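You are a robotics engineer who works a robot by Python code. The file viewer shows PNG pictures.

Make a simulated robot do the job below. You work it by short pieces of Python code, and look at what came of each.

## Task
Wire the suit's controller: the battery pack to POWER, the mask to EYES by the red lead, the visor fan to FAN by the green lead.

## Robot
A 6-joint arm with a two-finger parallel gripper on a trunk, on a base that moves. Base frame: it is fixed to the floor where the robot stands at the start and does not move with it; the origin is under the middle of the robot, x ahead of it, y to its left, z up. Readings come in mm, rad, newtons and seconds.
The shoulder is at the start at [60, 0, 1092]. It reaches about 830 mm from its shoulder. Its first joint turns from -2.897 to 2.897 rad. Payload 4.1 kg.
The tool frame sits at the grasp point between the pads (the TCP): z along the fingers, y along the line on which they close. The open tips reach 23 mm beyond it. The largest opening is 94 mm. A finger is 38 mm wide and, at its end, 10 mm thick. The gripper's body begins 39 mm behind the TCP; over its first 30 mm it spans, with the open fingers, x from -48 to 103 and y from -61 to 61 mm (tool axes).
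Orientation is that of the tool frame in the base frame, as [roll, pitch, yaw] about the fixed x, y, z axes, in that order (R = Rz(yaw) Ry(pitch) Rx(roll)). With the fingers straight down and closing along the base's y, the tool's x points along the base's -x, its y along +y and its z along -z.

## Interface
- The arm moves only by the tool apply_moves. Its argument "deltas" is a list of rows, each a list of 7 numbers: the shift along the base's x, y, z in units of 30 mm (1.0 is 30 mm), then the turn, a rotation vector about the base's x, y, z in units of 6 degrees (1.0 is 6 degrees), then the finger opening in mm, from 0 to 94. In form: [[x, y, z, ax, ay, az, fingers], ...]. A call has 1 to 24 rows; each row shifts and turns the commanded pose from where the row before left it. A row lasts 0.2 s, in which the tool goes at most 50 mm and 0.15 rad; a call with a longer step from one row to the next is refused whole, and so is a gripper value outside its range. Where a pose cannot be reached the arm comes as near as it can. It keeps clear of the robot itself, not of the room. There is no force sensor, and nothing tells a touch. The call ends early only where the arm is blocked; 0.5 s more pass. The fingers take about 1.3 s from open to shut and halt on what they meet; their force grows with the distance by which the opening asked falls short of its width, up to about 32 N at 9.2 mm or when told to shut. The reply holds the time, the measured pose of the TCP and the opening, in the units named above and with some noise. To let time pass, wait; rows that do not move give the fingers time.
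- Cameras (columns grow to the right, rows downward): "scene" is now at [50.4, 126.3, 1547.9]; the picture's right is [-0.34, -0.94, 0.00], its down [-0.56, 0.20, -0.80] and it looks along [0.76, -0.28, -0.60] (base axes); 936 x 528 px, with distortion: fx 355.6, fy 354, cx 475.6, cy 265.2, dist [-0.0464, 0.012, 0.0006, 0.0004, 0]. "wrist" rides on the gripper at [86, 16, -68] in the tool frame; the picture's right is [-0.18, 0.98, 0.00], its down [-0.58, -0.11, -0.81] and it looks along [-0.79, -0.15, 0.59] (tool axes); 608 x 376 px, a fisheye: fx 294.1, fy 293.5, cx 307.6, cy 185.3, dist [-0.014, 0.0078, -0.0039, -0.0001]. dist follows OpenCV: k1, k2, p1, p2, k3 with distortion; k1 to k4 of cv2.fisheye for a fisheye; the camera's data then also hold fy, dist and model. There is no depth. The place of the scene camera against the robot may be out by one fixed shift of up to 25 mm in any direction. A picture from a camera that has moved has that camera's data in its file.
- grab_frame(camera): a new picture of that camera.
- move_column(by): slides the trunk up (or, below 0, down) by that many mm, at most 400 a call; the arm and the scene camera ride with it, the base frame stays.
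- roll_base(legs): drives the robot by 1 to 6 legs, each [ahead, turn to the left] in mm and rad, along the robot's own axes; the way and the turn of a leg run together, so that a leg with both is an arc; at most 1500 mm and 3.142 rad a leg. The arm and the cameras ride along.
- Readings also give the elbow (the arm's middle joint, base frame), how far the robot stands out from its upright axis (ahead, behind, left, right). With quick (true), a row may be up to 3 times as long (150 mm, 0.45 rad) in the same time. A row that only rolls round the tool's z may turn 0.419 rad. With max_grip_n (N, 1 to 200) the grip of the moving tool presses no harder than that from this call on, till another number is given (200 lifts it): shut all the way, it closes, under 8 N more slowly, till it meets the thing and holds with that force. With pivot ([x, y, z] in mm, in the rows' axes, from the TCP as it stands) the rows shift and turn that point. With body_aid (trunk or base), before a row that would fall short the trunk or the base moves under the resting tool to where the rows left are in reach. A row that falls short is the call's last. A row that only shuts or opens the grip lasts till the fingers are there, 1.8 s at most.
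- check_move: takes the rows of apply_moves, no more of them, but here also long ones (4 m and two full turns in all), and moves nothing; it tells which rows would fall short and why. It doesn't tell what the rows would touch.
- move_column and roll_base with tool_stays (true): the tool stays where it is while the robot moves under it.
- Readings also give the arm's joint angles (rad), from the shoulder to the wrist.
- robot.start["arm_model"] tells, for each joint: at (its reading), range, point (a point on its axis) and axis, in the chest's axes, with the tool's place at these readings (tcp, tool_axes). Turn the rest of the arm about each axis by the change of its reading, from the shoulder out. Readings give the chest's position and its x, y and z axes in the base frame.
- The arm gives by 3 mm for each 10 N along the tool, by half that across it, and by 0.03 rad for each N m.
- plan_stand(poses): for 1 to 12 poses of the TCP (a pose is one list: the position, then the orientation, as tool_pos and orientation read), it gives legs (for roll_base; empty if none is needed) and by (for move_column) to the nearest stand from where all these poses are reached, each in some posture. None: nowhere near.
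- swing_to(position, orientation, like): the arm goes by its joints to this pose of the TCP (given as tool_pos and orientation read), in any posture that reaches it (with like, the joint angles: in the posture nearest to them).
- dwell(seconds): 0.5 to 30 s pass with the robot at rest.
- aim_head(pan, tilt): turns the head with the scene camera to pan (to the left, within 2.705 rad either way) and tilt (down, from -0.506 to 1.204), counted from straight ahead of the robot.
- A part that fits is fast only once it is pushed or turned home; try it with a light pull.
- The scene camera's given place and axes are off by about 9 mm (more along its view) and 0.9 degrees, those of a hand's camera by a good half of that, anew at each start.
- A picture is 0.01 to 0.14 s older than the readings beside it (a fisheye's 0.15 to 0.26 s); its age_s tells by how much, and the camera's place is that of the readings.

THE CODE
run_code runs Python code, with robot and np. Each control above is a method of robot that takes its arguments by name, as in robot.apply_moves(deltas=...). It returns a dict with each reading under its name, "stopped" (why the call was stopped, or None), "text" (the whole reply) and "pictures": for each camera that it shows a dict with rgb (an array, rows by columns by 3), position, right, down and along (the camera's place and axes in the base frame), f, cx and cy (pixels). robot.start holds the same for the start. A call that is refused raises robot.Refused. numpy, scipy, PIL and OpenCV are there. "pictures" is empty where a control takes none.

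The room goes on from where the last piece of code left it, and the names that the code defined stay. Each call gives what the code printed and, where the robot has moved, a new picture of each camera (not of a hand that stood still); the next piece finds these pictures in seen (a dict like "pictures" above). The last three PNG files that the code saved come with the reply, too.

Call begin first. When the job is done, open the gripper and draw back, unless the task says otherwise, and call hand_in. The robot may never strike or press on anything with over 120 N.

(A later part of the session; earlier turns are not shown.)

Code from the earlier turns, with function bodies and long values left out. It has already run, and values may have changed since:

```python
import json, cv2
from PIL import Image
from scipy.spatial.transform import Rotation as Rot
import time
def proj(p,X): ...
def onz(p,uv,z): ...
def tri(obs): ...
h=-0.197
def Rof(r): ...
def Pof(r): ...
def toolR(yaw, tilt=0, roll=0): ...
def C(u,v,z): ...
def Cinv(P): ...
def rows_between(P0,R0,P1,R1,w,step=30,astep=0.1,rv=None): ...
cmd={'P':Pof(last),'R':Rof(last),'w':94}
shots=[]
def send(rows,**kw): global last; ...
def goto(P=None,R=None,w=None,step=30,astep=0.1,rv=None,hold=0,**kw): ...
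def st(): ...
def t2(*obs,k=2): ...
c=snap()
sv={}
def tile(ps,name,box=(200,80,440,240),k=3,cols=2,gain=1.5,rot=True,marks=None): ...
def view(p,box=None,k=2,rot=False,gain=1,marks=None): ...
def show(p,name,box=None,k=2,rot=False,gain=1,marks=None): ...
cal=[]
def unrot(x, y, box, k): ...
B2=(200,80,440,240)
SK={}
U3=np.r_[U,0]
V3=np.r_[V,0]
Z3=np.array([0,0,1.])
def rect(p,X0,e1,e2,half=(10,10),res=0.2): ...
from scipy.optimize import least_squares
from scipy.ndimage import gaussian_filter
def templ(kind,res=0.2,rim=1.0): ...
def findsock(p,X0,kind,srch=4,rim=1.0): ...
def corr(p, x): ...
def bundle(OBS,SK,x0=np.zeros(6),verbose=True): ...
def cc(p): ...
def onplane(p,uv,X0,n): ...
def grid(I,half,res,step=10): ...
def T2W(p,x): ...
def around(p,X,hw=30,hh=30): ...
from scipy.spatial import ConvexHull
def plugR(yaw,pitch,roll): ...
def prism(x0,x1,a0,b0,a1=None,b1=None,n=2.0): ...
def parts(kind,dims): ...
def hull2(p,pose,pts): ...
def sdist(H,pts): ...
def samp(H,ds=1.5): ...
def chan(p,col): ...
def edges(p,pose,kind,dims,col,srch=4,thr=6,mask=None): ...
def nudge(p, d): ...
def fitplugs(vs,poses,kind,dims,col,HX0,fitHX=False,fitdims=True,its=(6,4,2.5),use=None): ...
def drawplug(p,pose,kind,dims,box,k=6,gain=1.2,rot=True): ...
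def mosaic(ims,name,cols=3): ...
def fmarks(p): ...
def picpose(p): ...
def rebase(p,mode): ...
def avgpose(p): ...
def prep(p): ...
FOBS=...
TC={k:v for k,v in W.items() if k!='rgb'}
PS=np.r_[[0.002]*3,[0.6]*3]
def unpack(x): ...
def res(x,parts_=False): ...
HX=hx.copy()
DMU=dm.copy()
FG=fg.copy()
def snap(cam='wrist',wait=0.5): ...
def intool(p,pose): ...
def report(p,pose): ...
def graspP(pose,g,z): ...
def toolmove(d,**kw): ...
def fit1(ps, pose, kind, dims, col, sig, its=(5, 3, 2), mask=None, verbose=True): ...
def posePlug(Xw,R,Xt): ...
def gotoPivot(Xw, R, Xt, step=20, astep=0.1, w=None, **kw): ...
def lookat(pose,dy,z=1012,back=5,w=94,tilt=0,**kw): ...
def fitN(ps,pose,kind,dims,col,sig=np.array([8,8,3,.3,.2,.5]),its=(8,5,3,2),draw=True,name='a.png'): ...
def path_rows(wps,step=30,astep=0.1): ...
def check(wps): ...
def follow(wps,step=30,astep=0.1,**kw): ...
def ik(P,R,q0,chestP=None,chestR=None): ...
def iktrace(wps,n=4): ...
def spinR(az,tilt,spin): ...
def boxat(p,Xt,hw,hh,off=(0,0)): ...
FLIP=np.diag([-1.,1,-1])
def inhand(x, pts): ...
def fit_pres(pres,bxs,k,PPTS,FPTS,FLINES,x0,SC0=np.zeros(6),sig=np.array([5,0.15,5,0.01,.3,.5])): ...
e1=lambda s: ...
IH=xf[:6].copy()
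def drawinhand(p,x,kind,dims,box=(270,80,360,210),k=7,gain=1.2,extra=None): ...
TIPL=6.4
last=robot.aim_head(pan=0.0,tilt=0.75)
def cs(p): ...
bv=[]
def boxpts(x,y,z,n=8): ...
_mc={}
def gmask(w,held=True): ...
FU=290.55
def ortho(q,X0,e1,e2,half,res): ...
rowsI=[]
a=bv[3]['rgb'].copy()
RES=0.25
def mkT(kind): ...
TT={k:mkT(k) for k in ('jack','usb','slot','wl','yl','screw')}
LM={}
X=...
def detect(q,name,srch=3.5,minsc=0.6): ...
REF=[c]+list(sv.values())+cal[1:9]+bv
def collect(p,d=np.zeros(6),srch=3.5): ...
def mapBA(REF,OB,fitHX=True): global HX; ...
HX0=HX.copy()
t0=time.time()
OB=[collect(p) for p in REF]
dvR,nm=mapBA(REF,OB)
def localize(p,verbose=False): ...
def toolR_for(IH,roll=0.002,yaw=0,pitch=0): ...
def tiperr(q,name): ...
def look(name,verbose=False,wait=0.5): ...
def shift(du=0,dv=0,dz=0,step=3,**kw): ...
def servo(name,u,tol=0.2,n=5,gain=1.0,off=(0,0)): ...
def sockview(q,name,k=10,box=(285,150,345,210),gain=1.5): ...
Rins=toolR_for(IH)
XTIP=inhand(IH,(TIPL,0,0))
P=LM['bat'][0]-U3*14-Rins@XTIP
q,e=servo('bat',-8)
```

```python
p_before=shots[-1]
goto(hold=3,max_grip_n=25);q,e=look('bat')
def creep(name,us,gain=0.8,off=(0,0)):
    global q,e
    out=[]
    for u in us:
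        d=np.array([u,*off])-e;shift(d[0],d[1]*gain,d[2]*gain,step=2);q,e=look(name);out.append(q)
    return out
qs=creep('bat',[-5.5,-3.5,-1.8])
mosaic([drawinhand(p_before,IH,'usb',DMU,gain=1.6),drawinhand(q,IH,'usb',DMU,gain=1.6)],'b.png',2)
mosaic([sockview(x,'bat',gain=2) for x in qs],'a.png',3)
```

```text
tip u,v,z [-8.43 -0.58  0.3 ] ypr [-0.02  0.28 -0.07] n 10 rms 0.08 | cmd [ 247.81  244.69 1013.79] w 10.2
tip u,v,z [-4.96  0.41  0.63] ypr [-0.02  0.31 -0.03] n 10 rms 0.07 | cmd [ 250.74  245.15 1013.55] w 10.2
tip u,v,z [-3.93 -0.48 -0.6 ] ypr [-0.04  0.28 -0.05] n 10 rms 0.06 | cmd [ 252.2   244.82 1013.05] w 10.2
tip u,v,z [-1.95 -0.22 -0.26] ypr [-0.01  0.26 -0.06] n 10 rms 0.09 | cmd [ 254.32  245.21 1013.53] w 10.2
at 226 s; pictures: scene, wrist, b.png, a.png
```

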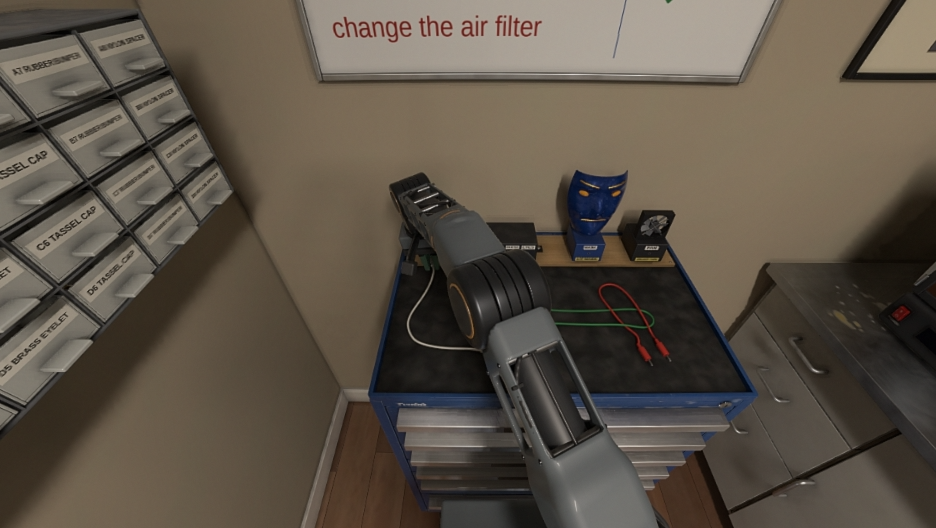

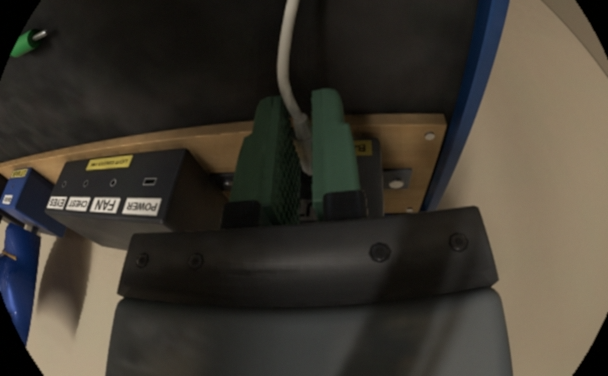

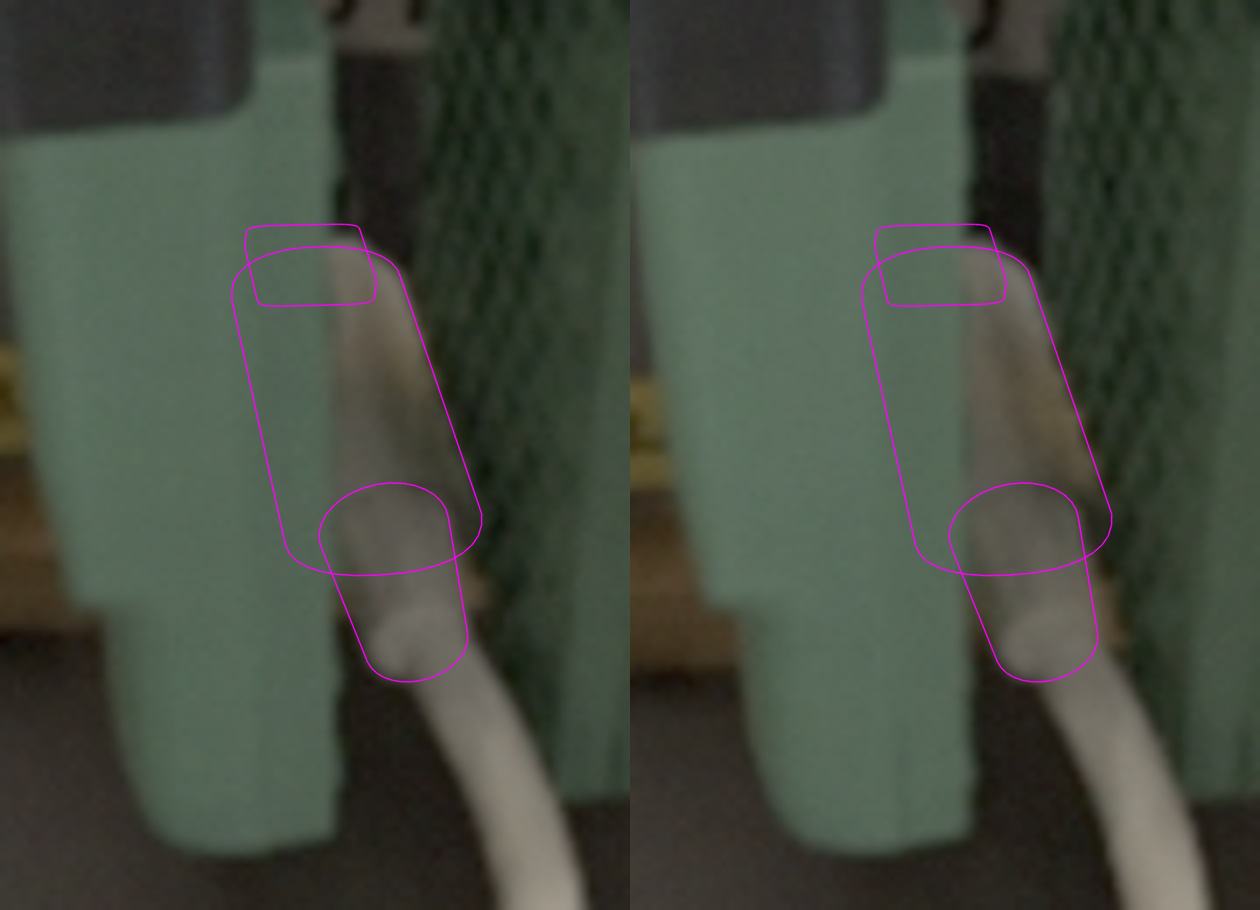

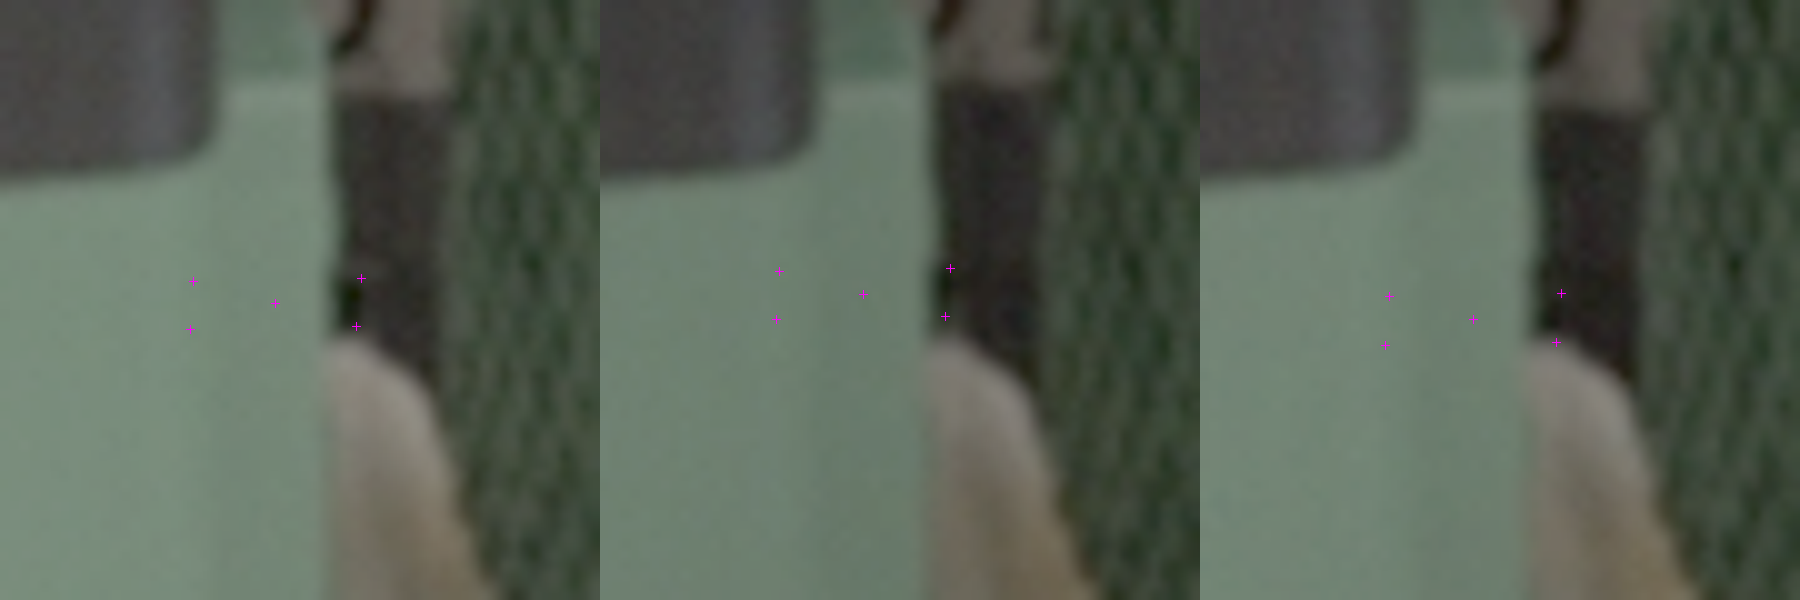

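```python
def push(name,steps,gain=0.5,maxlag=1.8,off=(0,0)):
    global q,e
    out=[];u0=e[0];c0=cmd['P']@U3
    for du in steps:
        shift(du,(off[0]-e[1])*gain,(off[1]-e[2])*gain,step=1.5);q,e=look(name);out.append(q)
        lag=(cmd['P']@U3-c0)-(e[0]-u0);print('   lag',round(lag,2))
        if lag>maxlag: break
    return out
qs=push('bat',[1.5,1.5,1.5])
mosaic([drawinhand(x,IH,'usb',DMU,k=5,gain=1.8) for x in qs],'a.png',3)
```

```text
tip u,v,z [-0.6   0.1   0.52] ypr [-0.04  0.27 -0.04] n 10 rms 0.08 | cmd [ 255.82  245.31 1013.66] w 10.1
   lag 0.15
tip u,v,z [0.58 0.5  0.62] ypr [-0.03  0.2  -0.02] n 10 rms 0.08 | cmd [ 257.32  245.26 1013.4 ] w 10.2
   lag 0.47
tip u,v,z [0.94 0.57 0.53] ypr [-0.05  0.24 -0.06] n 10 rms 0.08 | cmd [ 258.82  245.01 1013.09] w 10.2
   lag 1.61
at 229 s; pictures: scene, wrist, a.png
```

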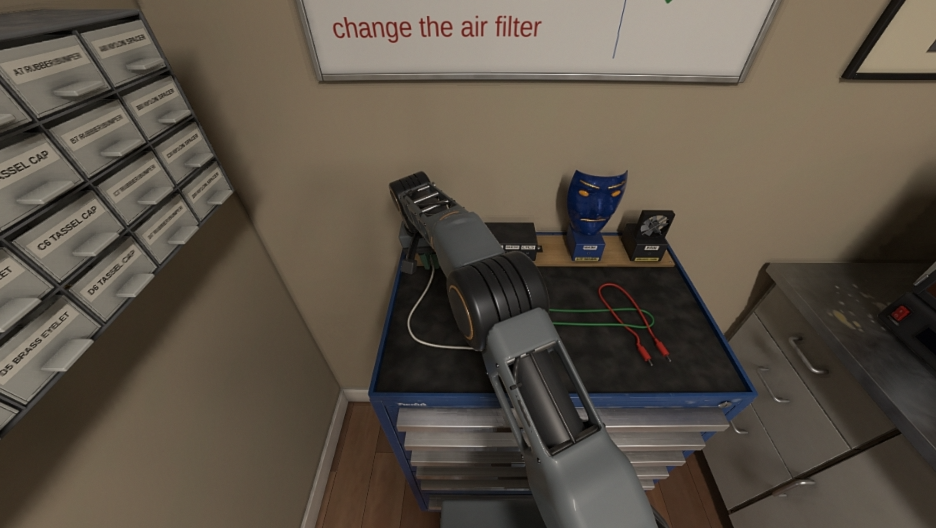

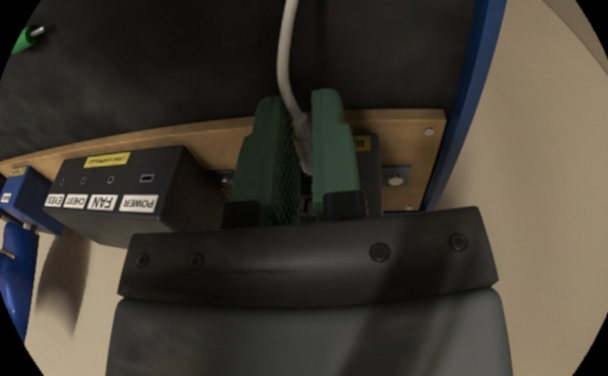

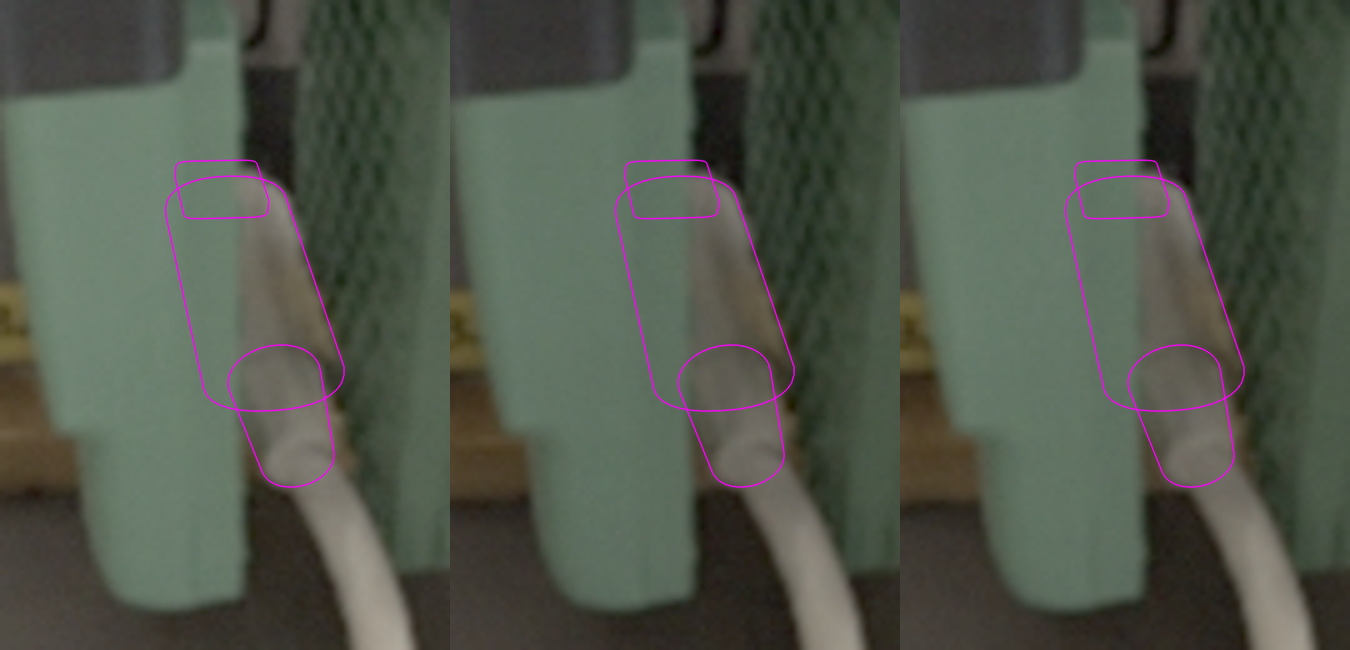

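```python
shift(0,-0.5,-0.5);q,e=look('bat');qs=[q]
shift(0,-e[1]*0.7,-e[2]*0.7);q,e=look('bat');qs.append(q)
shift(1.0,-e[1]*0.5,-e[2]*0.5);q,e=look('bat');qs.append(q)
mosaic([drawinhand(x,IH,'usb',DMU,k=5,gain=1.8) for x in qs],'a.png',3)
```

```text
tip u,v,z [1.14 0.55 0.52] ypr [0.03 0.37 0.01] n 10 rms 0.07 | cmd [ 258.82  244.51 1012.59] w 10.2
tip u,v,z [1.53 0.34 0.39] ypr [0.17 0.42 0.03] n 10 rms 0.07 | cmd [ 258.82  244.13 1012.23] w 10.2
tip u,v,z [1.74 0.21 0.48] ypr [0.22 0.42 0.09] n 10 rms 0.07 | cmd [ 259.82  243.96 1012.03] w 10.2
at 232 s; pictures: scene, wrist, a.png
```

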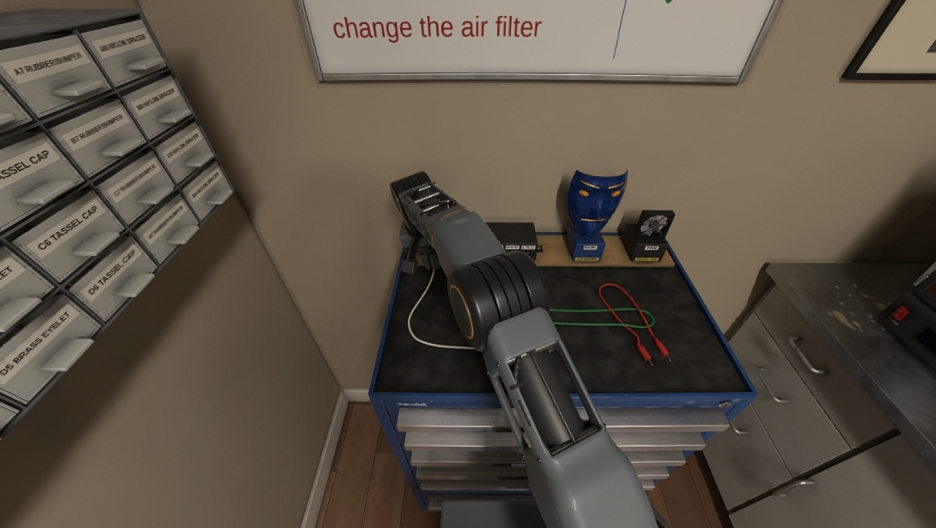

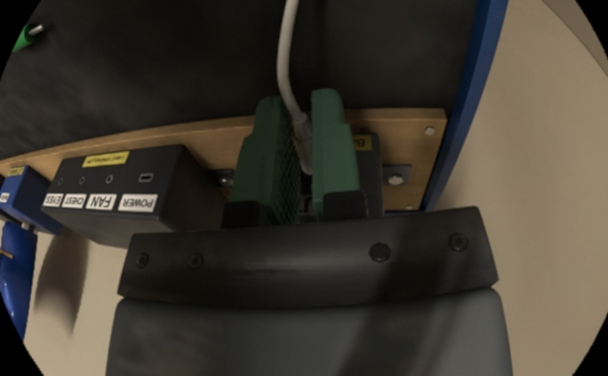

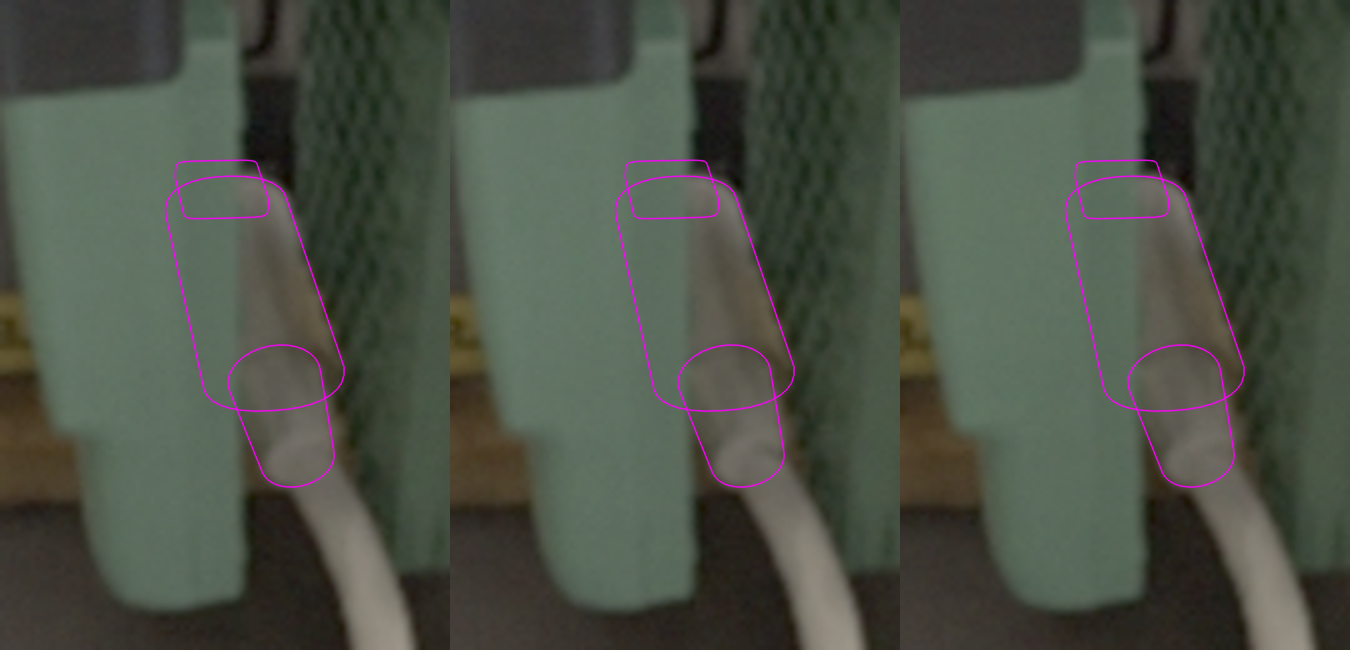

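```python
shift(0,1.1,1.4);q,e=look('bat');qs=[q]
qs+=push('bat',[1.2,1.2],gain=0,maxlag=1.0)
mosaic([drawinhand(x,IH,'usb',DMU,k=5,gain=1.8) for x in qs],'a.png',3)
```

```text
tip u,v,z [1.85 0.2  0.59] ypr [0.08 0.32 0.05] n 10 rms 0.07 | cmd [ 259.82  245.06 1013.43] w 10.2
tip u,v,z [2.34 0.1  0.49] ypr [ 0.16  0.05 -0.01] n 10 rms 0.07 | cmd [ 261.02  245.06 1013.43] w 10.2
   lag 0.71
tip u,v,z [2.54 0.16 0.54] ypr [ 0.03 -0.01 -0.06] n 10 rms 0.07 | cmd [ 262.22  245.06 1013.43] w 10.2
   lag 1.71
at 235 s; pictures: scene, wrist, a.png
```

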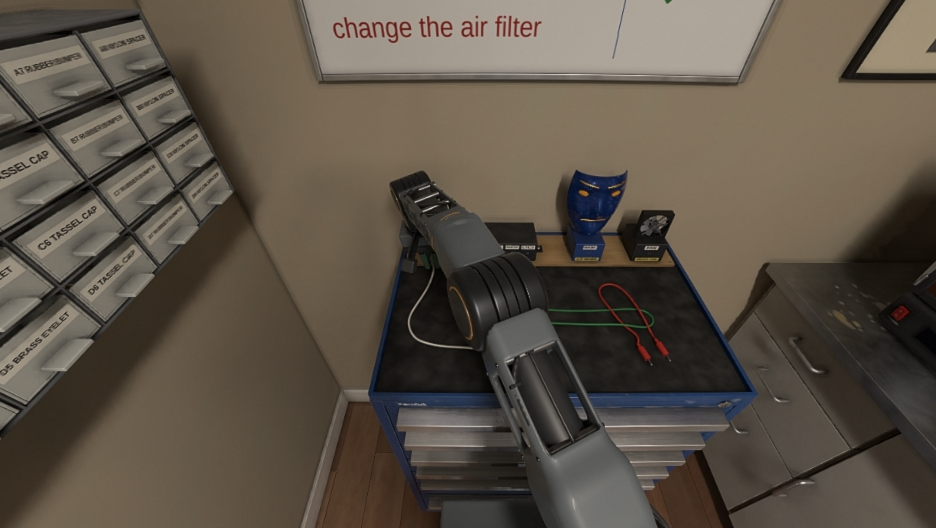

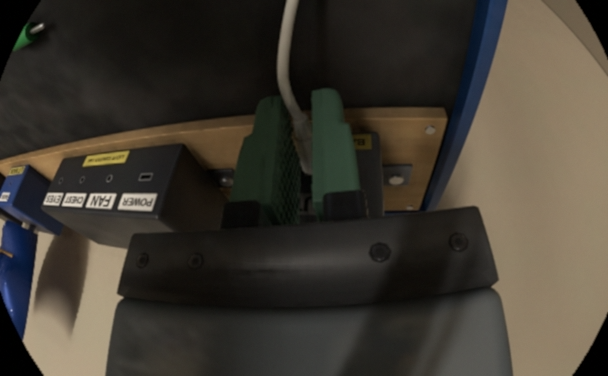

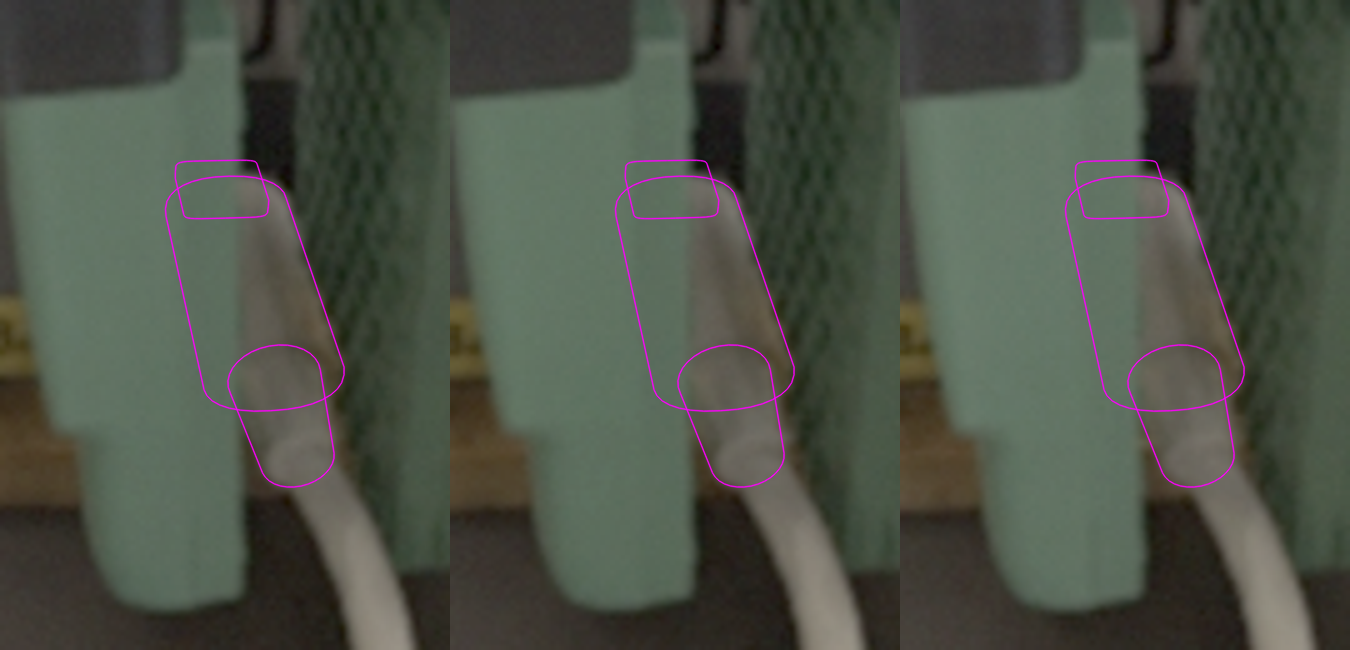

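```python
goto(hold=1,max_grip_n=200)
qs=push('bat',[1.2,1.2,1.2],gain=0,maxlag=2.2)
mosaic([drawinhand(x,IH,'usb',DMU,k=5,gain=1.8) for x in qs],'a.png',3)
```

```text
tip u,v,z [5.03 0.27 0.54] ypr [ 0.07 -0.14 -0.05] n 10 rms 0.07 | cmd [ 263.42  245.06 1013.43] w 10.2
   lag -1.3
tip u,v,z [6.19 0.37 0.72] ypr [ 0.03 -0.12 -0.02] n 10 rms 0.07 | cmd [ 264.62  245.06 1013.43] w 10.2
   lag -1.25
tip u,v,z [6.23 0.32 0.61] ypr [ 0.01 -0.28 -0.1 ] n 10 rms 0.06 | cmd [ 265.82  245.06 1013.43] w 10.2
   lag -0.09
at 238 s; pictures: scene, wrist, a.png
```

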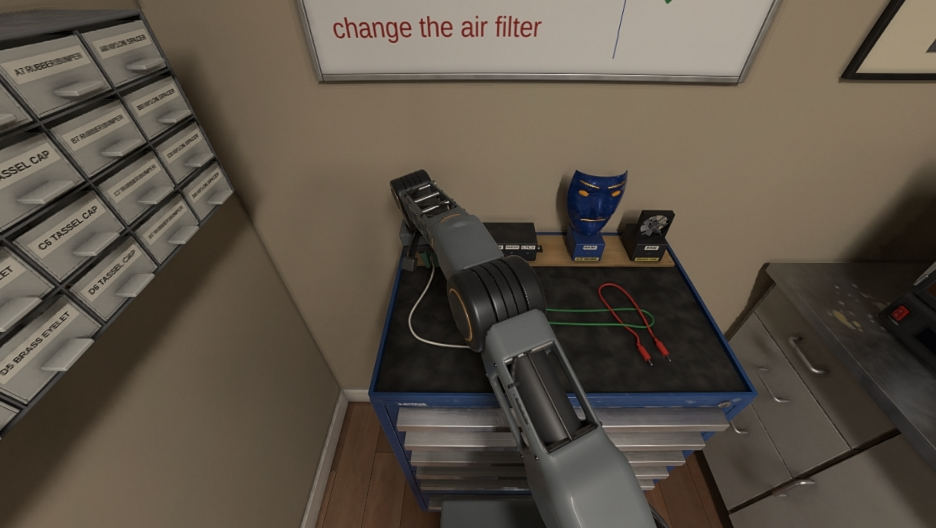

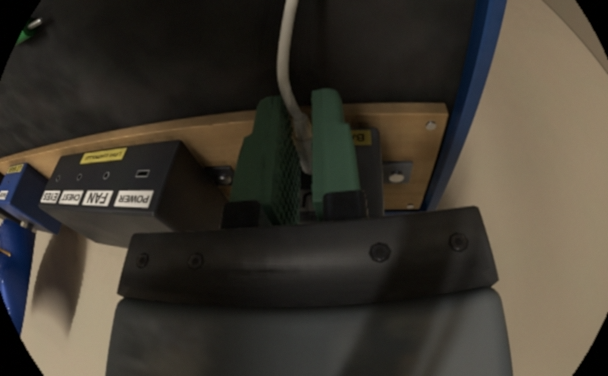

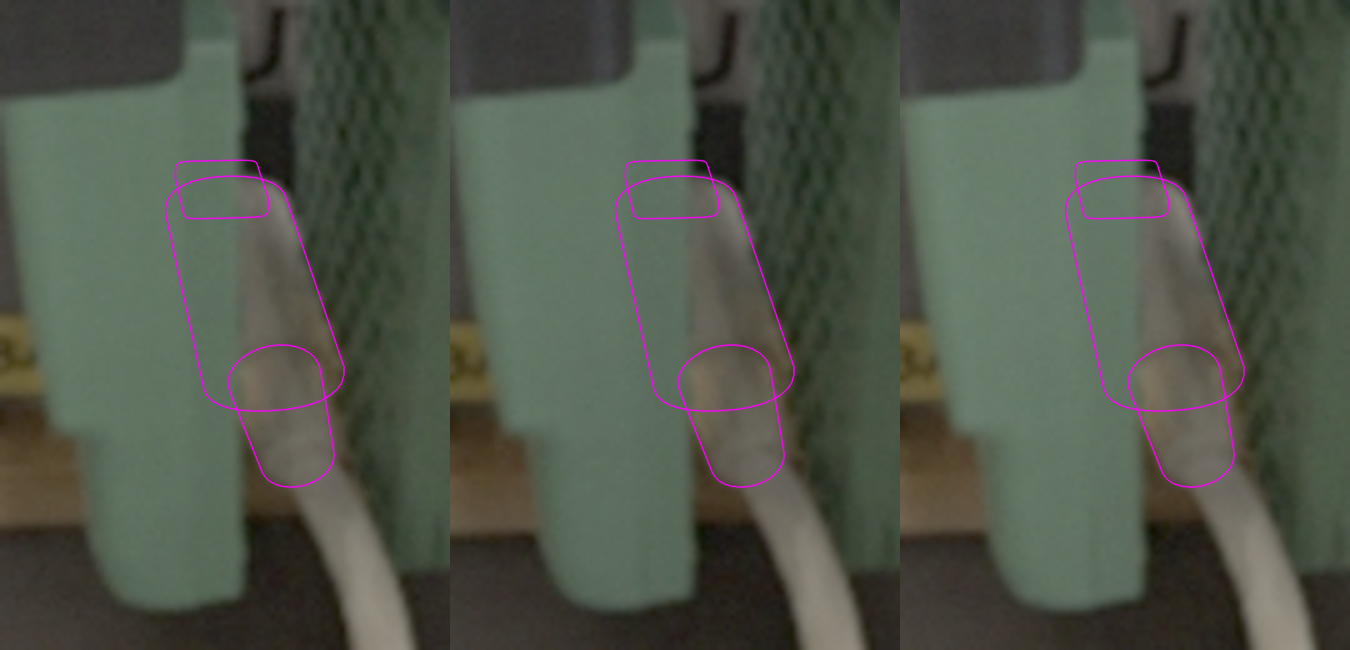

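```python
qs=push('bat',[1.5],gain=0,maxlag=2.2)
shift(-4.8,step=1.5);q,e=look('bat');qs.append(q)
shift(-1.8,step=1.0);q,e=look('bat');qs.append(q)
mosaic([drawinhand(x,IH,'usb',DMU,k=5,gain=1.8) for x in qs],'a.png',3)
```

```text
tip u,v,z [6.21 0.37 0.63] ypr [-0.   -0.43 -0.12] n 10 rms 0.07 | cmd [ 267.32  245.06 1013.43] w 10.2
   lag 1.52
tip u,v,z [6.22 0.36 0.72] ypr [0.18 0.15 0.13] n 10 rms 0.07 | cmd [ 262.52  245.06 1013.43] w 10.2
tip u,v,z [6.24 0.31 0.66] ypr [0.05 0.35 0.07] n 10 rms 0.07 | cmd [ 260.72  245.06 1013.43] w 10.2
at 242 s; pictures: scene, wrist, a.png
```

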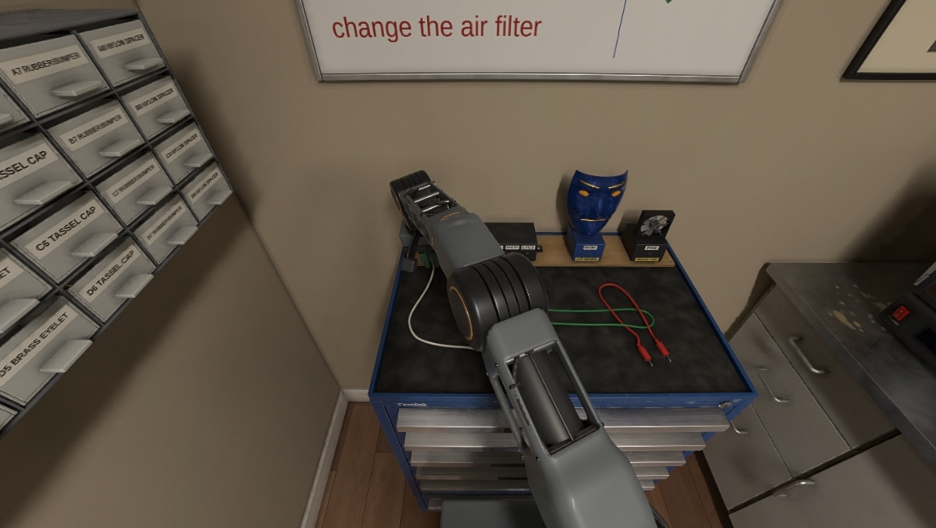

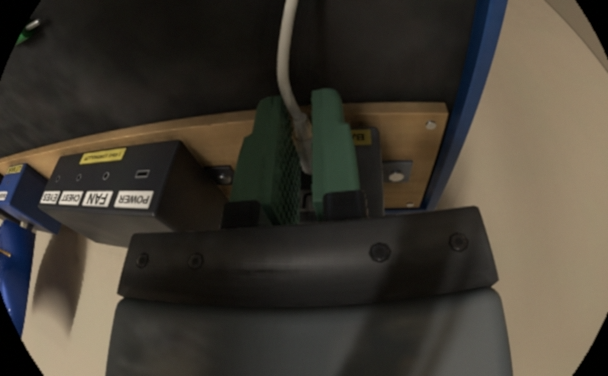

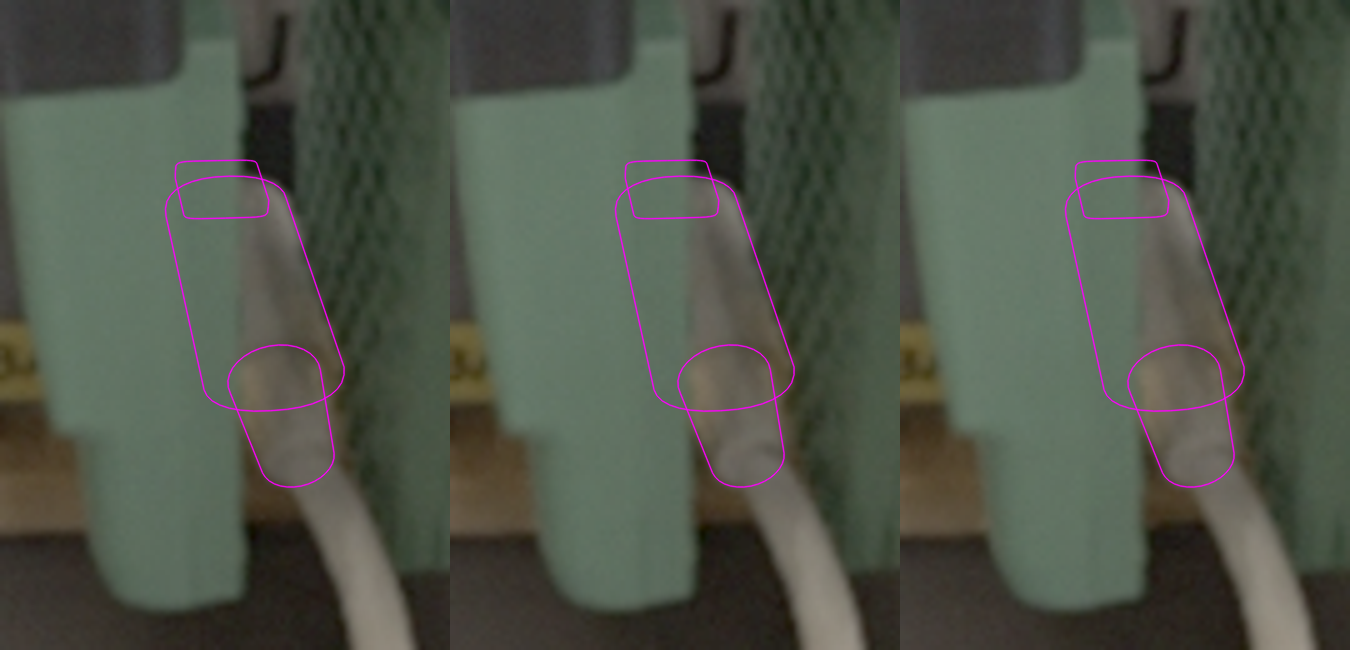

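```python
shift(1.5);goto(w=32,hold=3);pa=snap()
shift(-8,0,30,step=8);goto(C(225,215,1045),toolR(h+0.5,0.1),94,step=15);pb=snap();qb=localize(pb,True)
seat=np.r_[LM['bat'][0],h,0,0]
x=fit1([qb],seat,'usb',DMU,'white',np.array([3,0.3,0.3,.03,.03,.03]),its=(3,2));print('gap',(LM['bat'][0]-x[:3])@U3)
uv=proj(qb,seat[:3]).astype(int)
mosaic([view(pa,(250,110,370,220),6,True,1.5),drawplug(qb,seat,'usb',DMU,(uv[0]-60,uv[1]-70,uv[0]+60,uv[1]+40),6,1.5)],'a.png',2)
w1=np.r_[C(30,70,963),h-np.pi/2,0,0]
goto(C(120,160,1080),toolR(h-0.6),step=25);pc=lookat(w1,0.0,z=1030,back=15);st()
```

```text
['FAN', 'LFAN', 'CHEST', 'LCHEST', 'EYES', 'Lbat', 'Ybat', 'Yctl', 'scL'] nudge [ 0.01 -0.01 -0.08] [-0.63  0.03  0.64] sd [0.15 0.15 0.13] rms 0.04
plug [291.28 245.65 995.44] ypr [ 0.02  0.02 -0.69] cost 2.1 n 51
gap -0.6574735234606272
t 252.7 cab [  32.28   97.81 1028.4 ] err [ 2.2  -0.63 -1.6 ] [-0.31  0.21  0.01] w 94.0 q [-0.279, 0.148, 0.0, 2.126, -0.007, 0.873, 1.859]
at 253 s; pictures: scene, wrist, a.png
```

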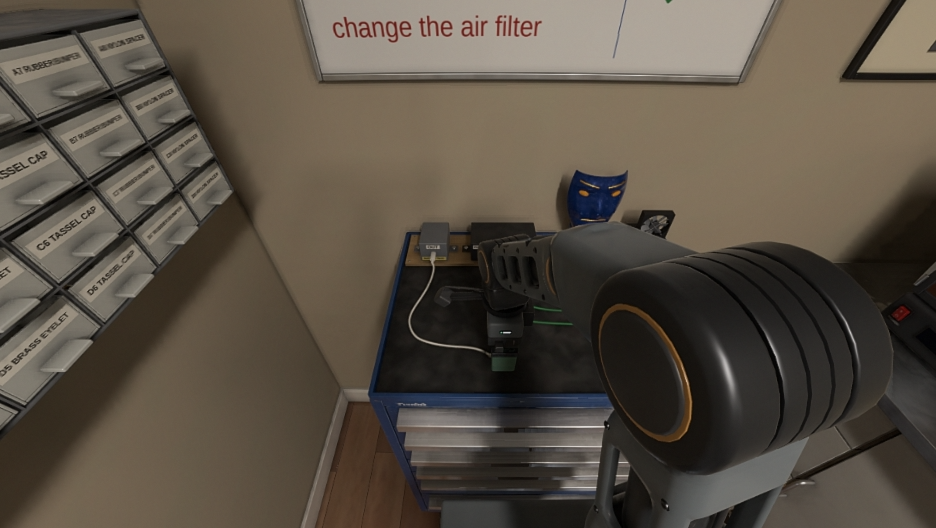

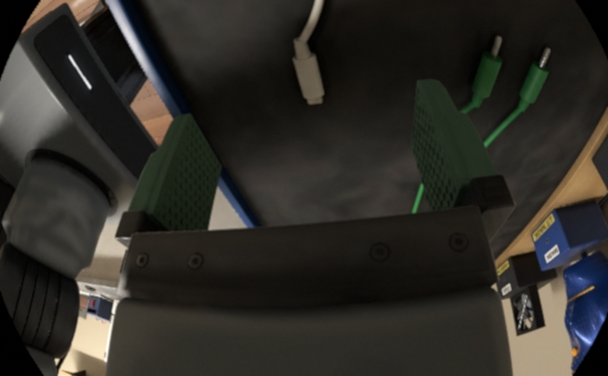

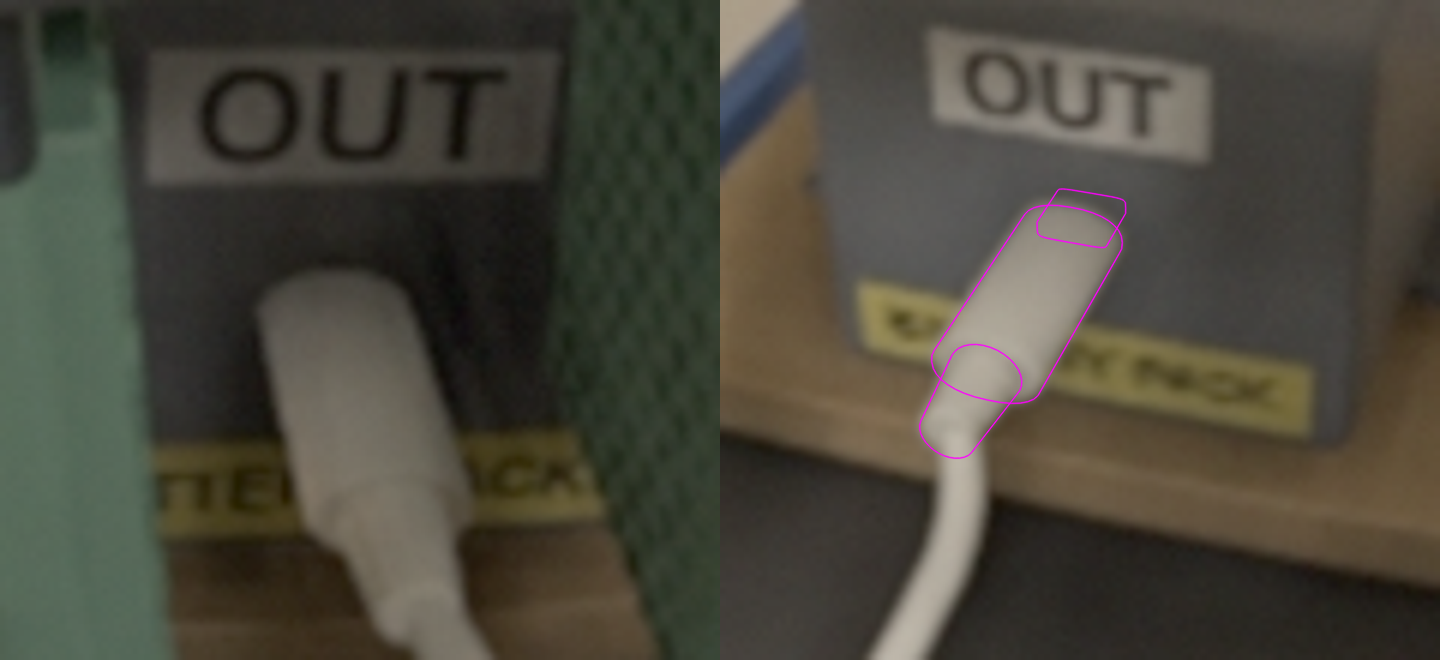

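```python
def guess(p,uv_shoulder,uv_rear,z):
    a=onz(cc(p),uv_shoulder,z);b=onz(cc(p),uv_rear,z);return np.r_[a,np.arctan2(*(a-b)[[1,0]]),0,0]
w1=guess(pc,(313,95),(305,59),963);print(Cinv(w1[:3]),np.degrees(w1[3]-h))
va=lookat(w1,0.0,back=15);vb=lookat(w1,0.75);vc=lookat(w1,1.5)
w1,dvs=fitN([pc,va,vb,vc],w1,'usb',DMU,'white')
```

```text
[ 33.67  84.1  963.  ] -89.71494241806481
plug [ 33.32  85.63 965.3 ] ypr [-88.07  -0.55   5.65] cost 10.4 n 297
at 258 s; pictures: scene, wrist, a.png
```

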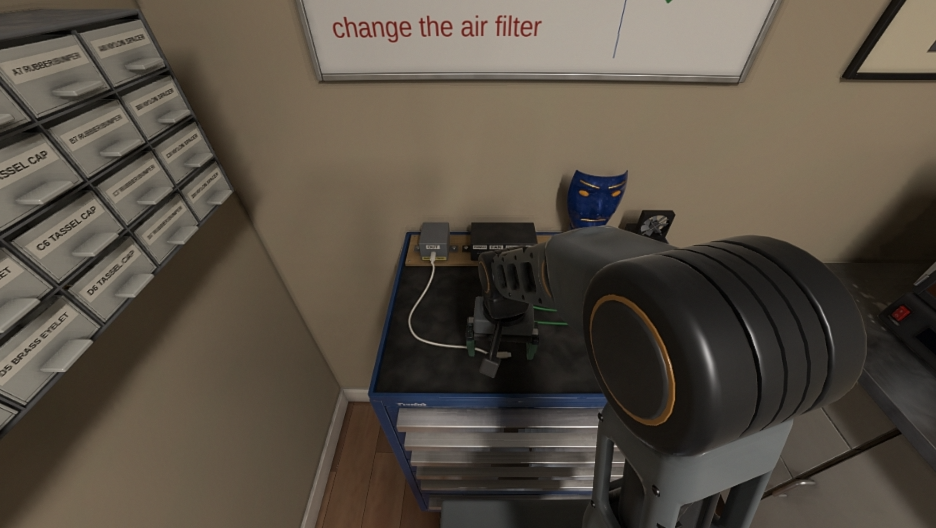

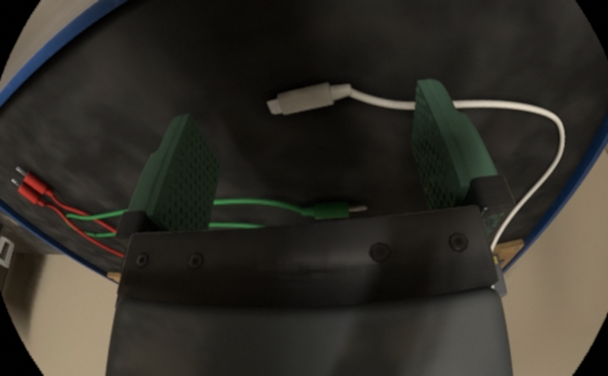

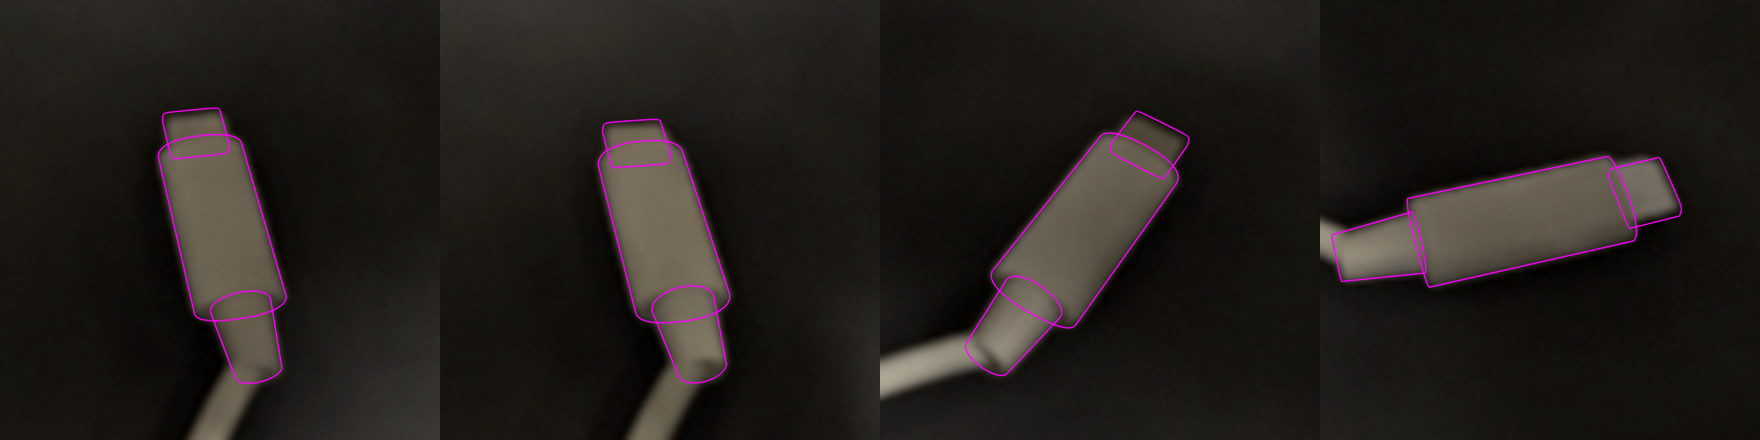

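```python
def center(pose,kind,dims,col,g,z,w,sig=np.array([6,6,0.2,0.1,0.01,0.05]),its=(6,4,2)):
    p=snap();x=fit1([cc(p)],pose,kind,dims,col,sig,its=its);X,e=report(p,x)
    R=Rot.from_euler('z',np.radians(e[0])).as_matrix()@cmd['R']
    P=cmd['P']+cmd['R']@np.array([X[0]+19+g,X[1],0]);P[2]=z
    goto(P,R,w,step=4);return x,p
def tooljump(ps,pose,kind,dims,col):
    for p in ps:
        x=fit1([cc(p)],pose,kind,dims,col,np.array([6,6,3,0.1,0.01,0.05]),verbose=False)
        print('cmd z',round(p['cmdP'][2],1),'read z',round(p['tcp'][2],1),'px',proj(cc(p),x[:3]-plugR(*x[3:])[:,0]*13),'in tool',intool(p,x)[0])
w1z=w1.copy();w1z[2]=963.5
goto(graspP(w1,4,1005),toolR(w1[3]),26,step=10,astep=0.14);goto(hold=2)
x,p=center(w1,'usb',DMU,'white',4,989,22);x[2]=963.5
x,p=center(x,'usb',DMU,'white',4,986,22)
ps=[snap()]
for i in range(4): shift(0,0,-1);ps.append(snap())
tooljump(ps,x,'usb',DMU,'white')
tile([ps[0],ps[-1]],'a.png',box=(260,70,370,210),k=6,gain=1.6)
```

```text
plug [ 34.11  86.5  965.36] ypr [-88.09  -0.75   3.54] cost 2.9 n 69
shoulder in tool [-22.72  -0.87  39.37] yaw,pitch,roll in hand [ 0.17 -1.03  3.88]
plug [ 33.74  83.92 963.7 ] ypr [-88.11  -0.86   1.16] cost 5.8 n 71
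shoulder in tool [-24.75  -0.39  24.54] yaw,pitch,roll in hand [ 0.19 -1.16  1.57]
cmd z 986.0 read z 985.3 px [308.15 145.72] in tool [-21.4   -0.32  19.95]
cmd z 985.0 read z 983.4 px [308.22 147.42] in tool [-21.32  -0.26  18.82]
cmd z 984.0 read z 983.1 px [309.78 148.21] in tool [-21.43   0.45  18.3 ]
cmd z 983.0 read z 983.1 px [309.51 148.28] in tool [-21.54   0.28  18.37]
cmd z 982.0 read z 983.0 px [309.49 148.14] in tool [-21.18   0.32  18.1 ]
at 269 s; pictures: scene, wrist, a.png
```

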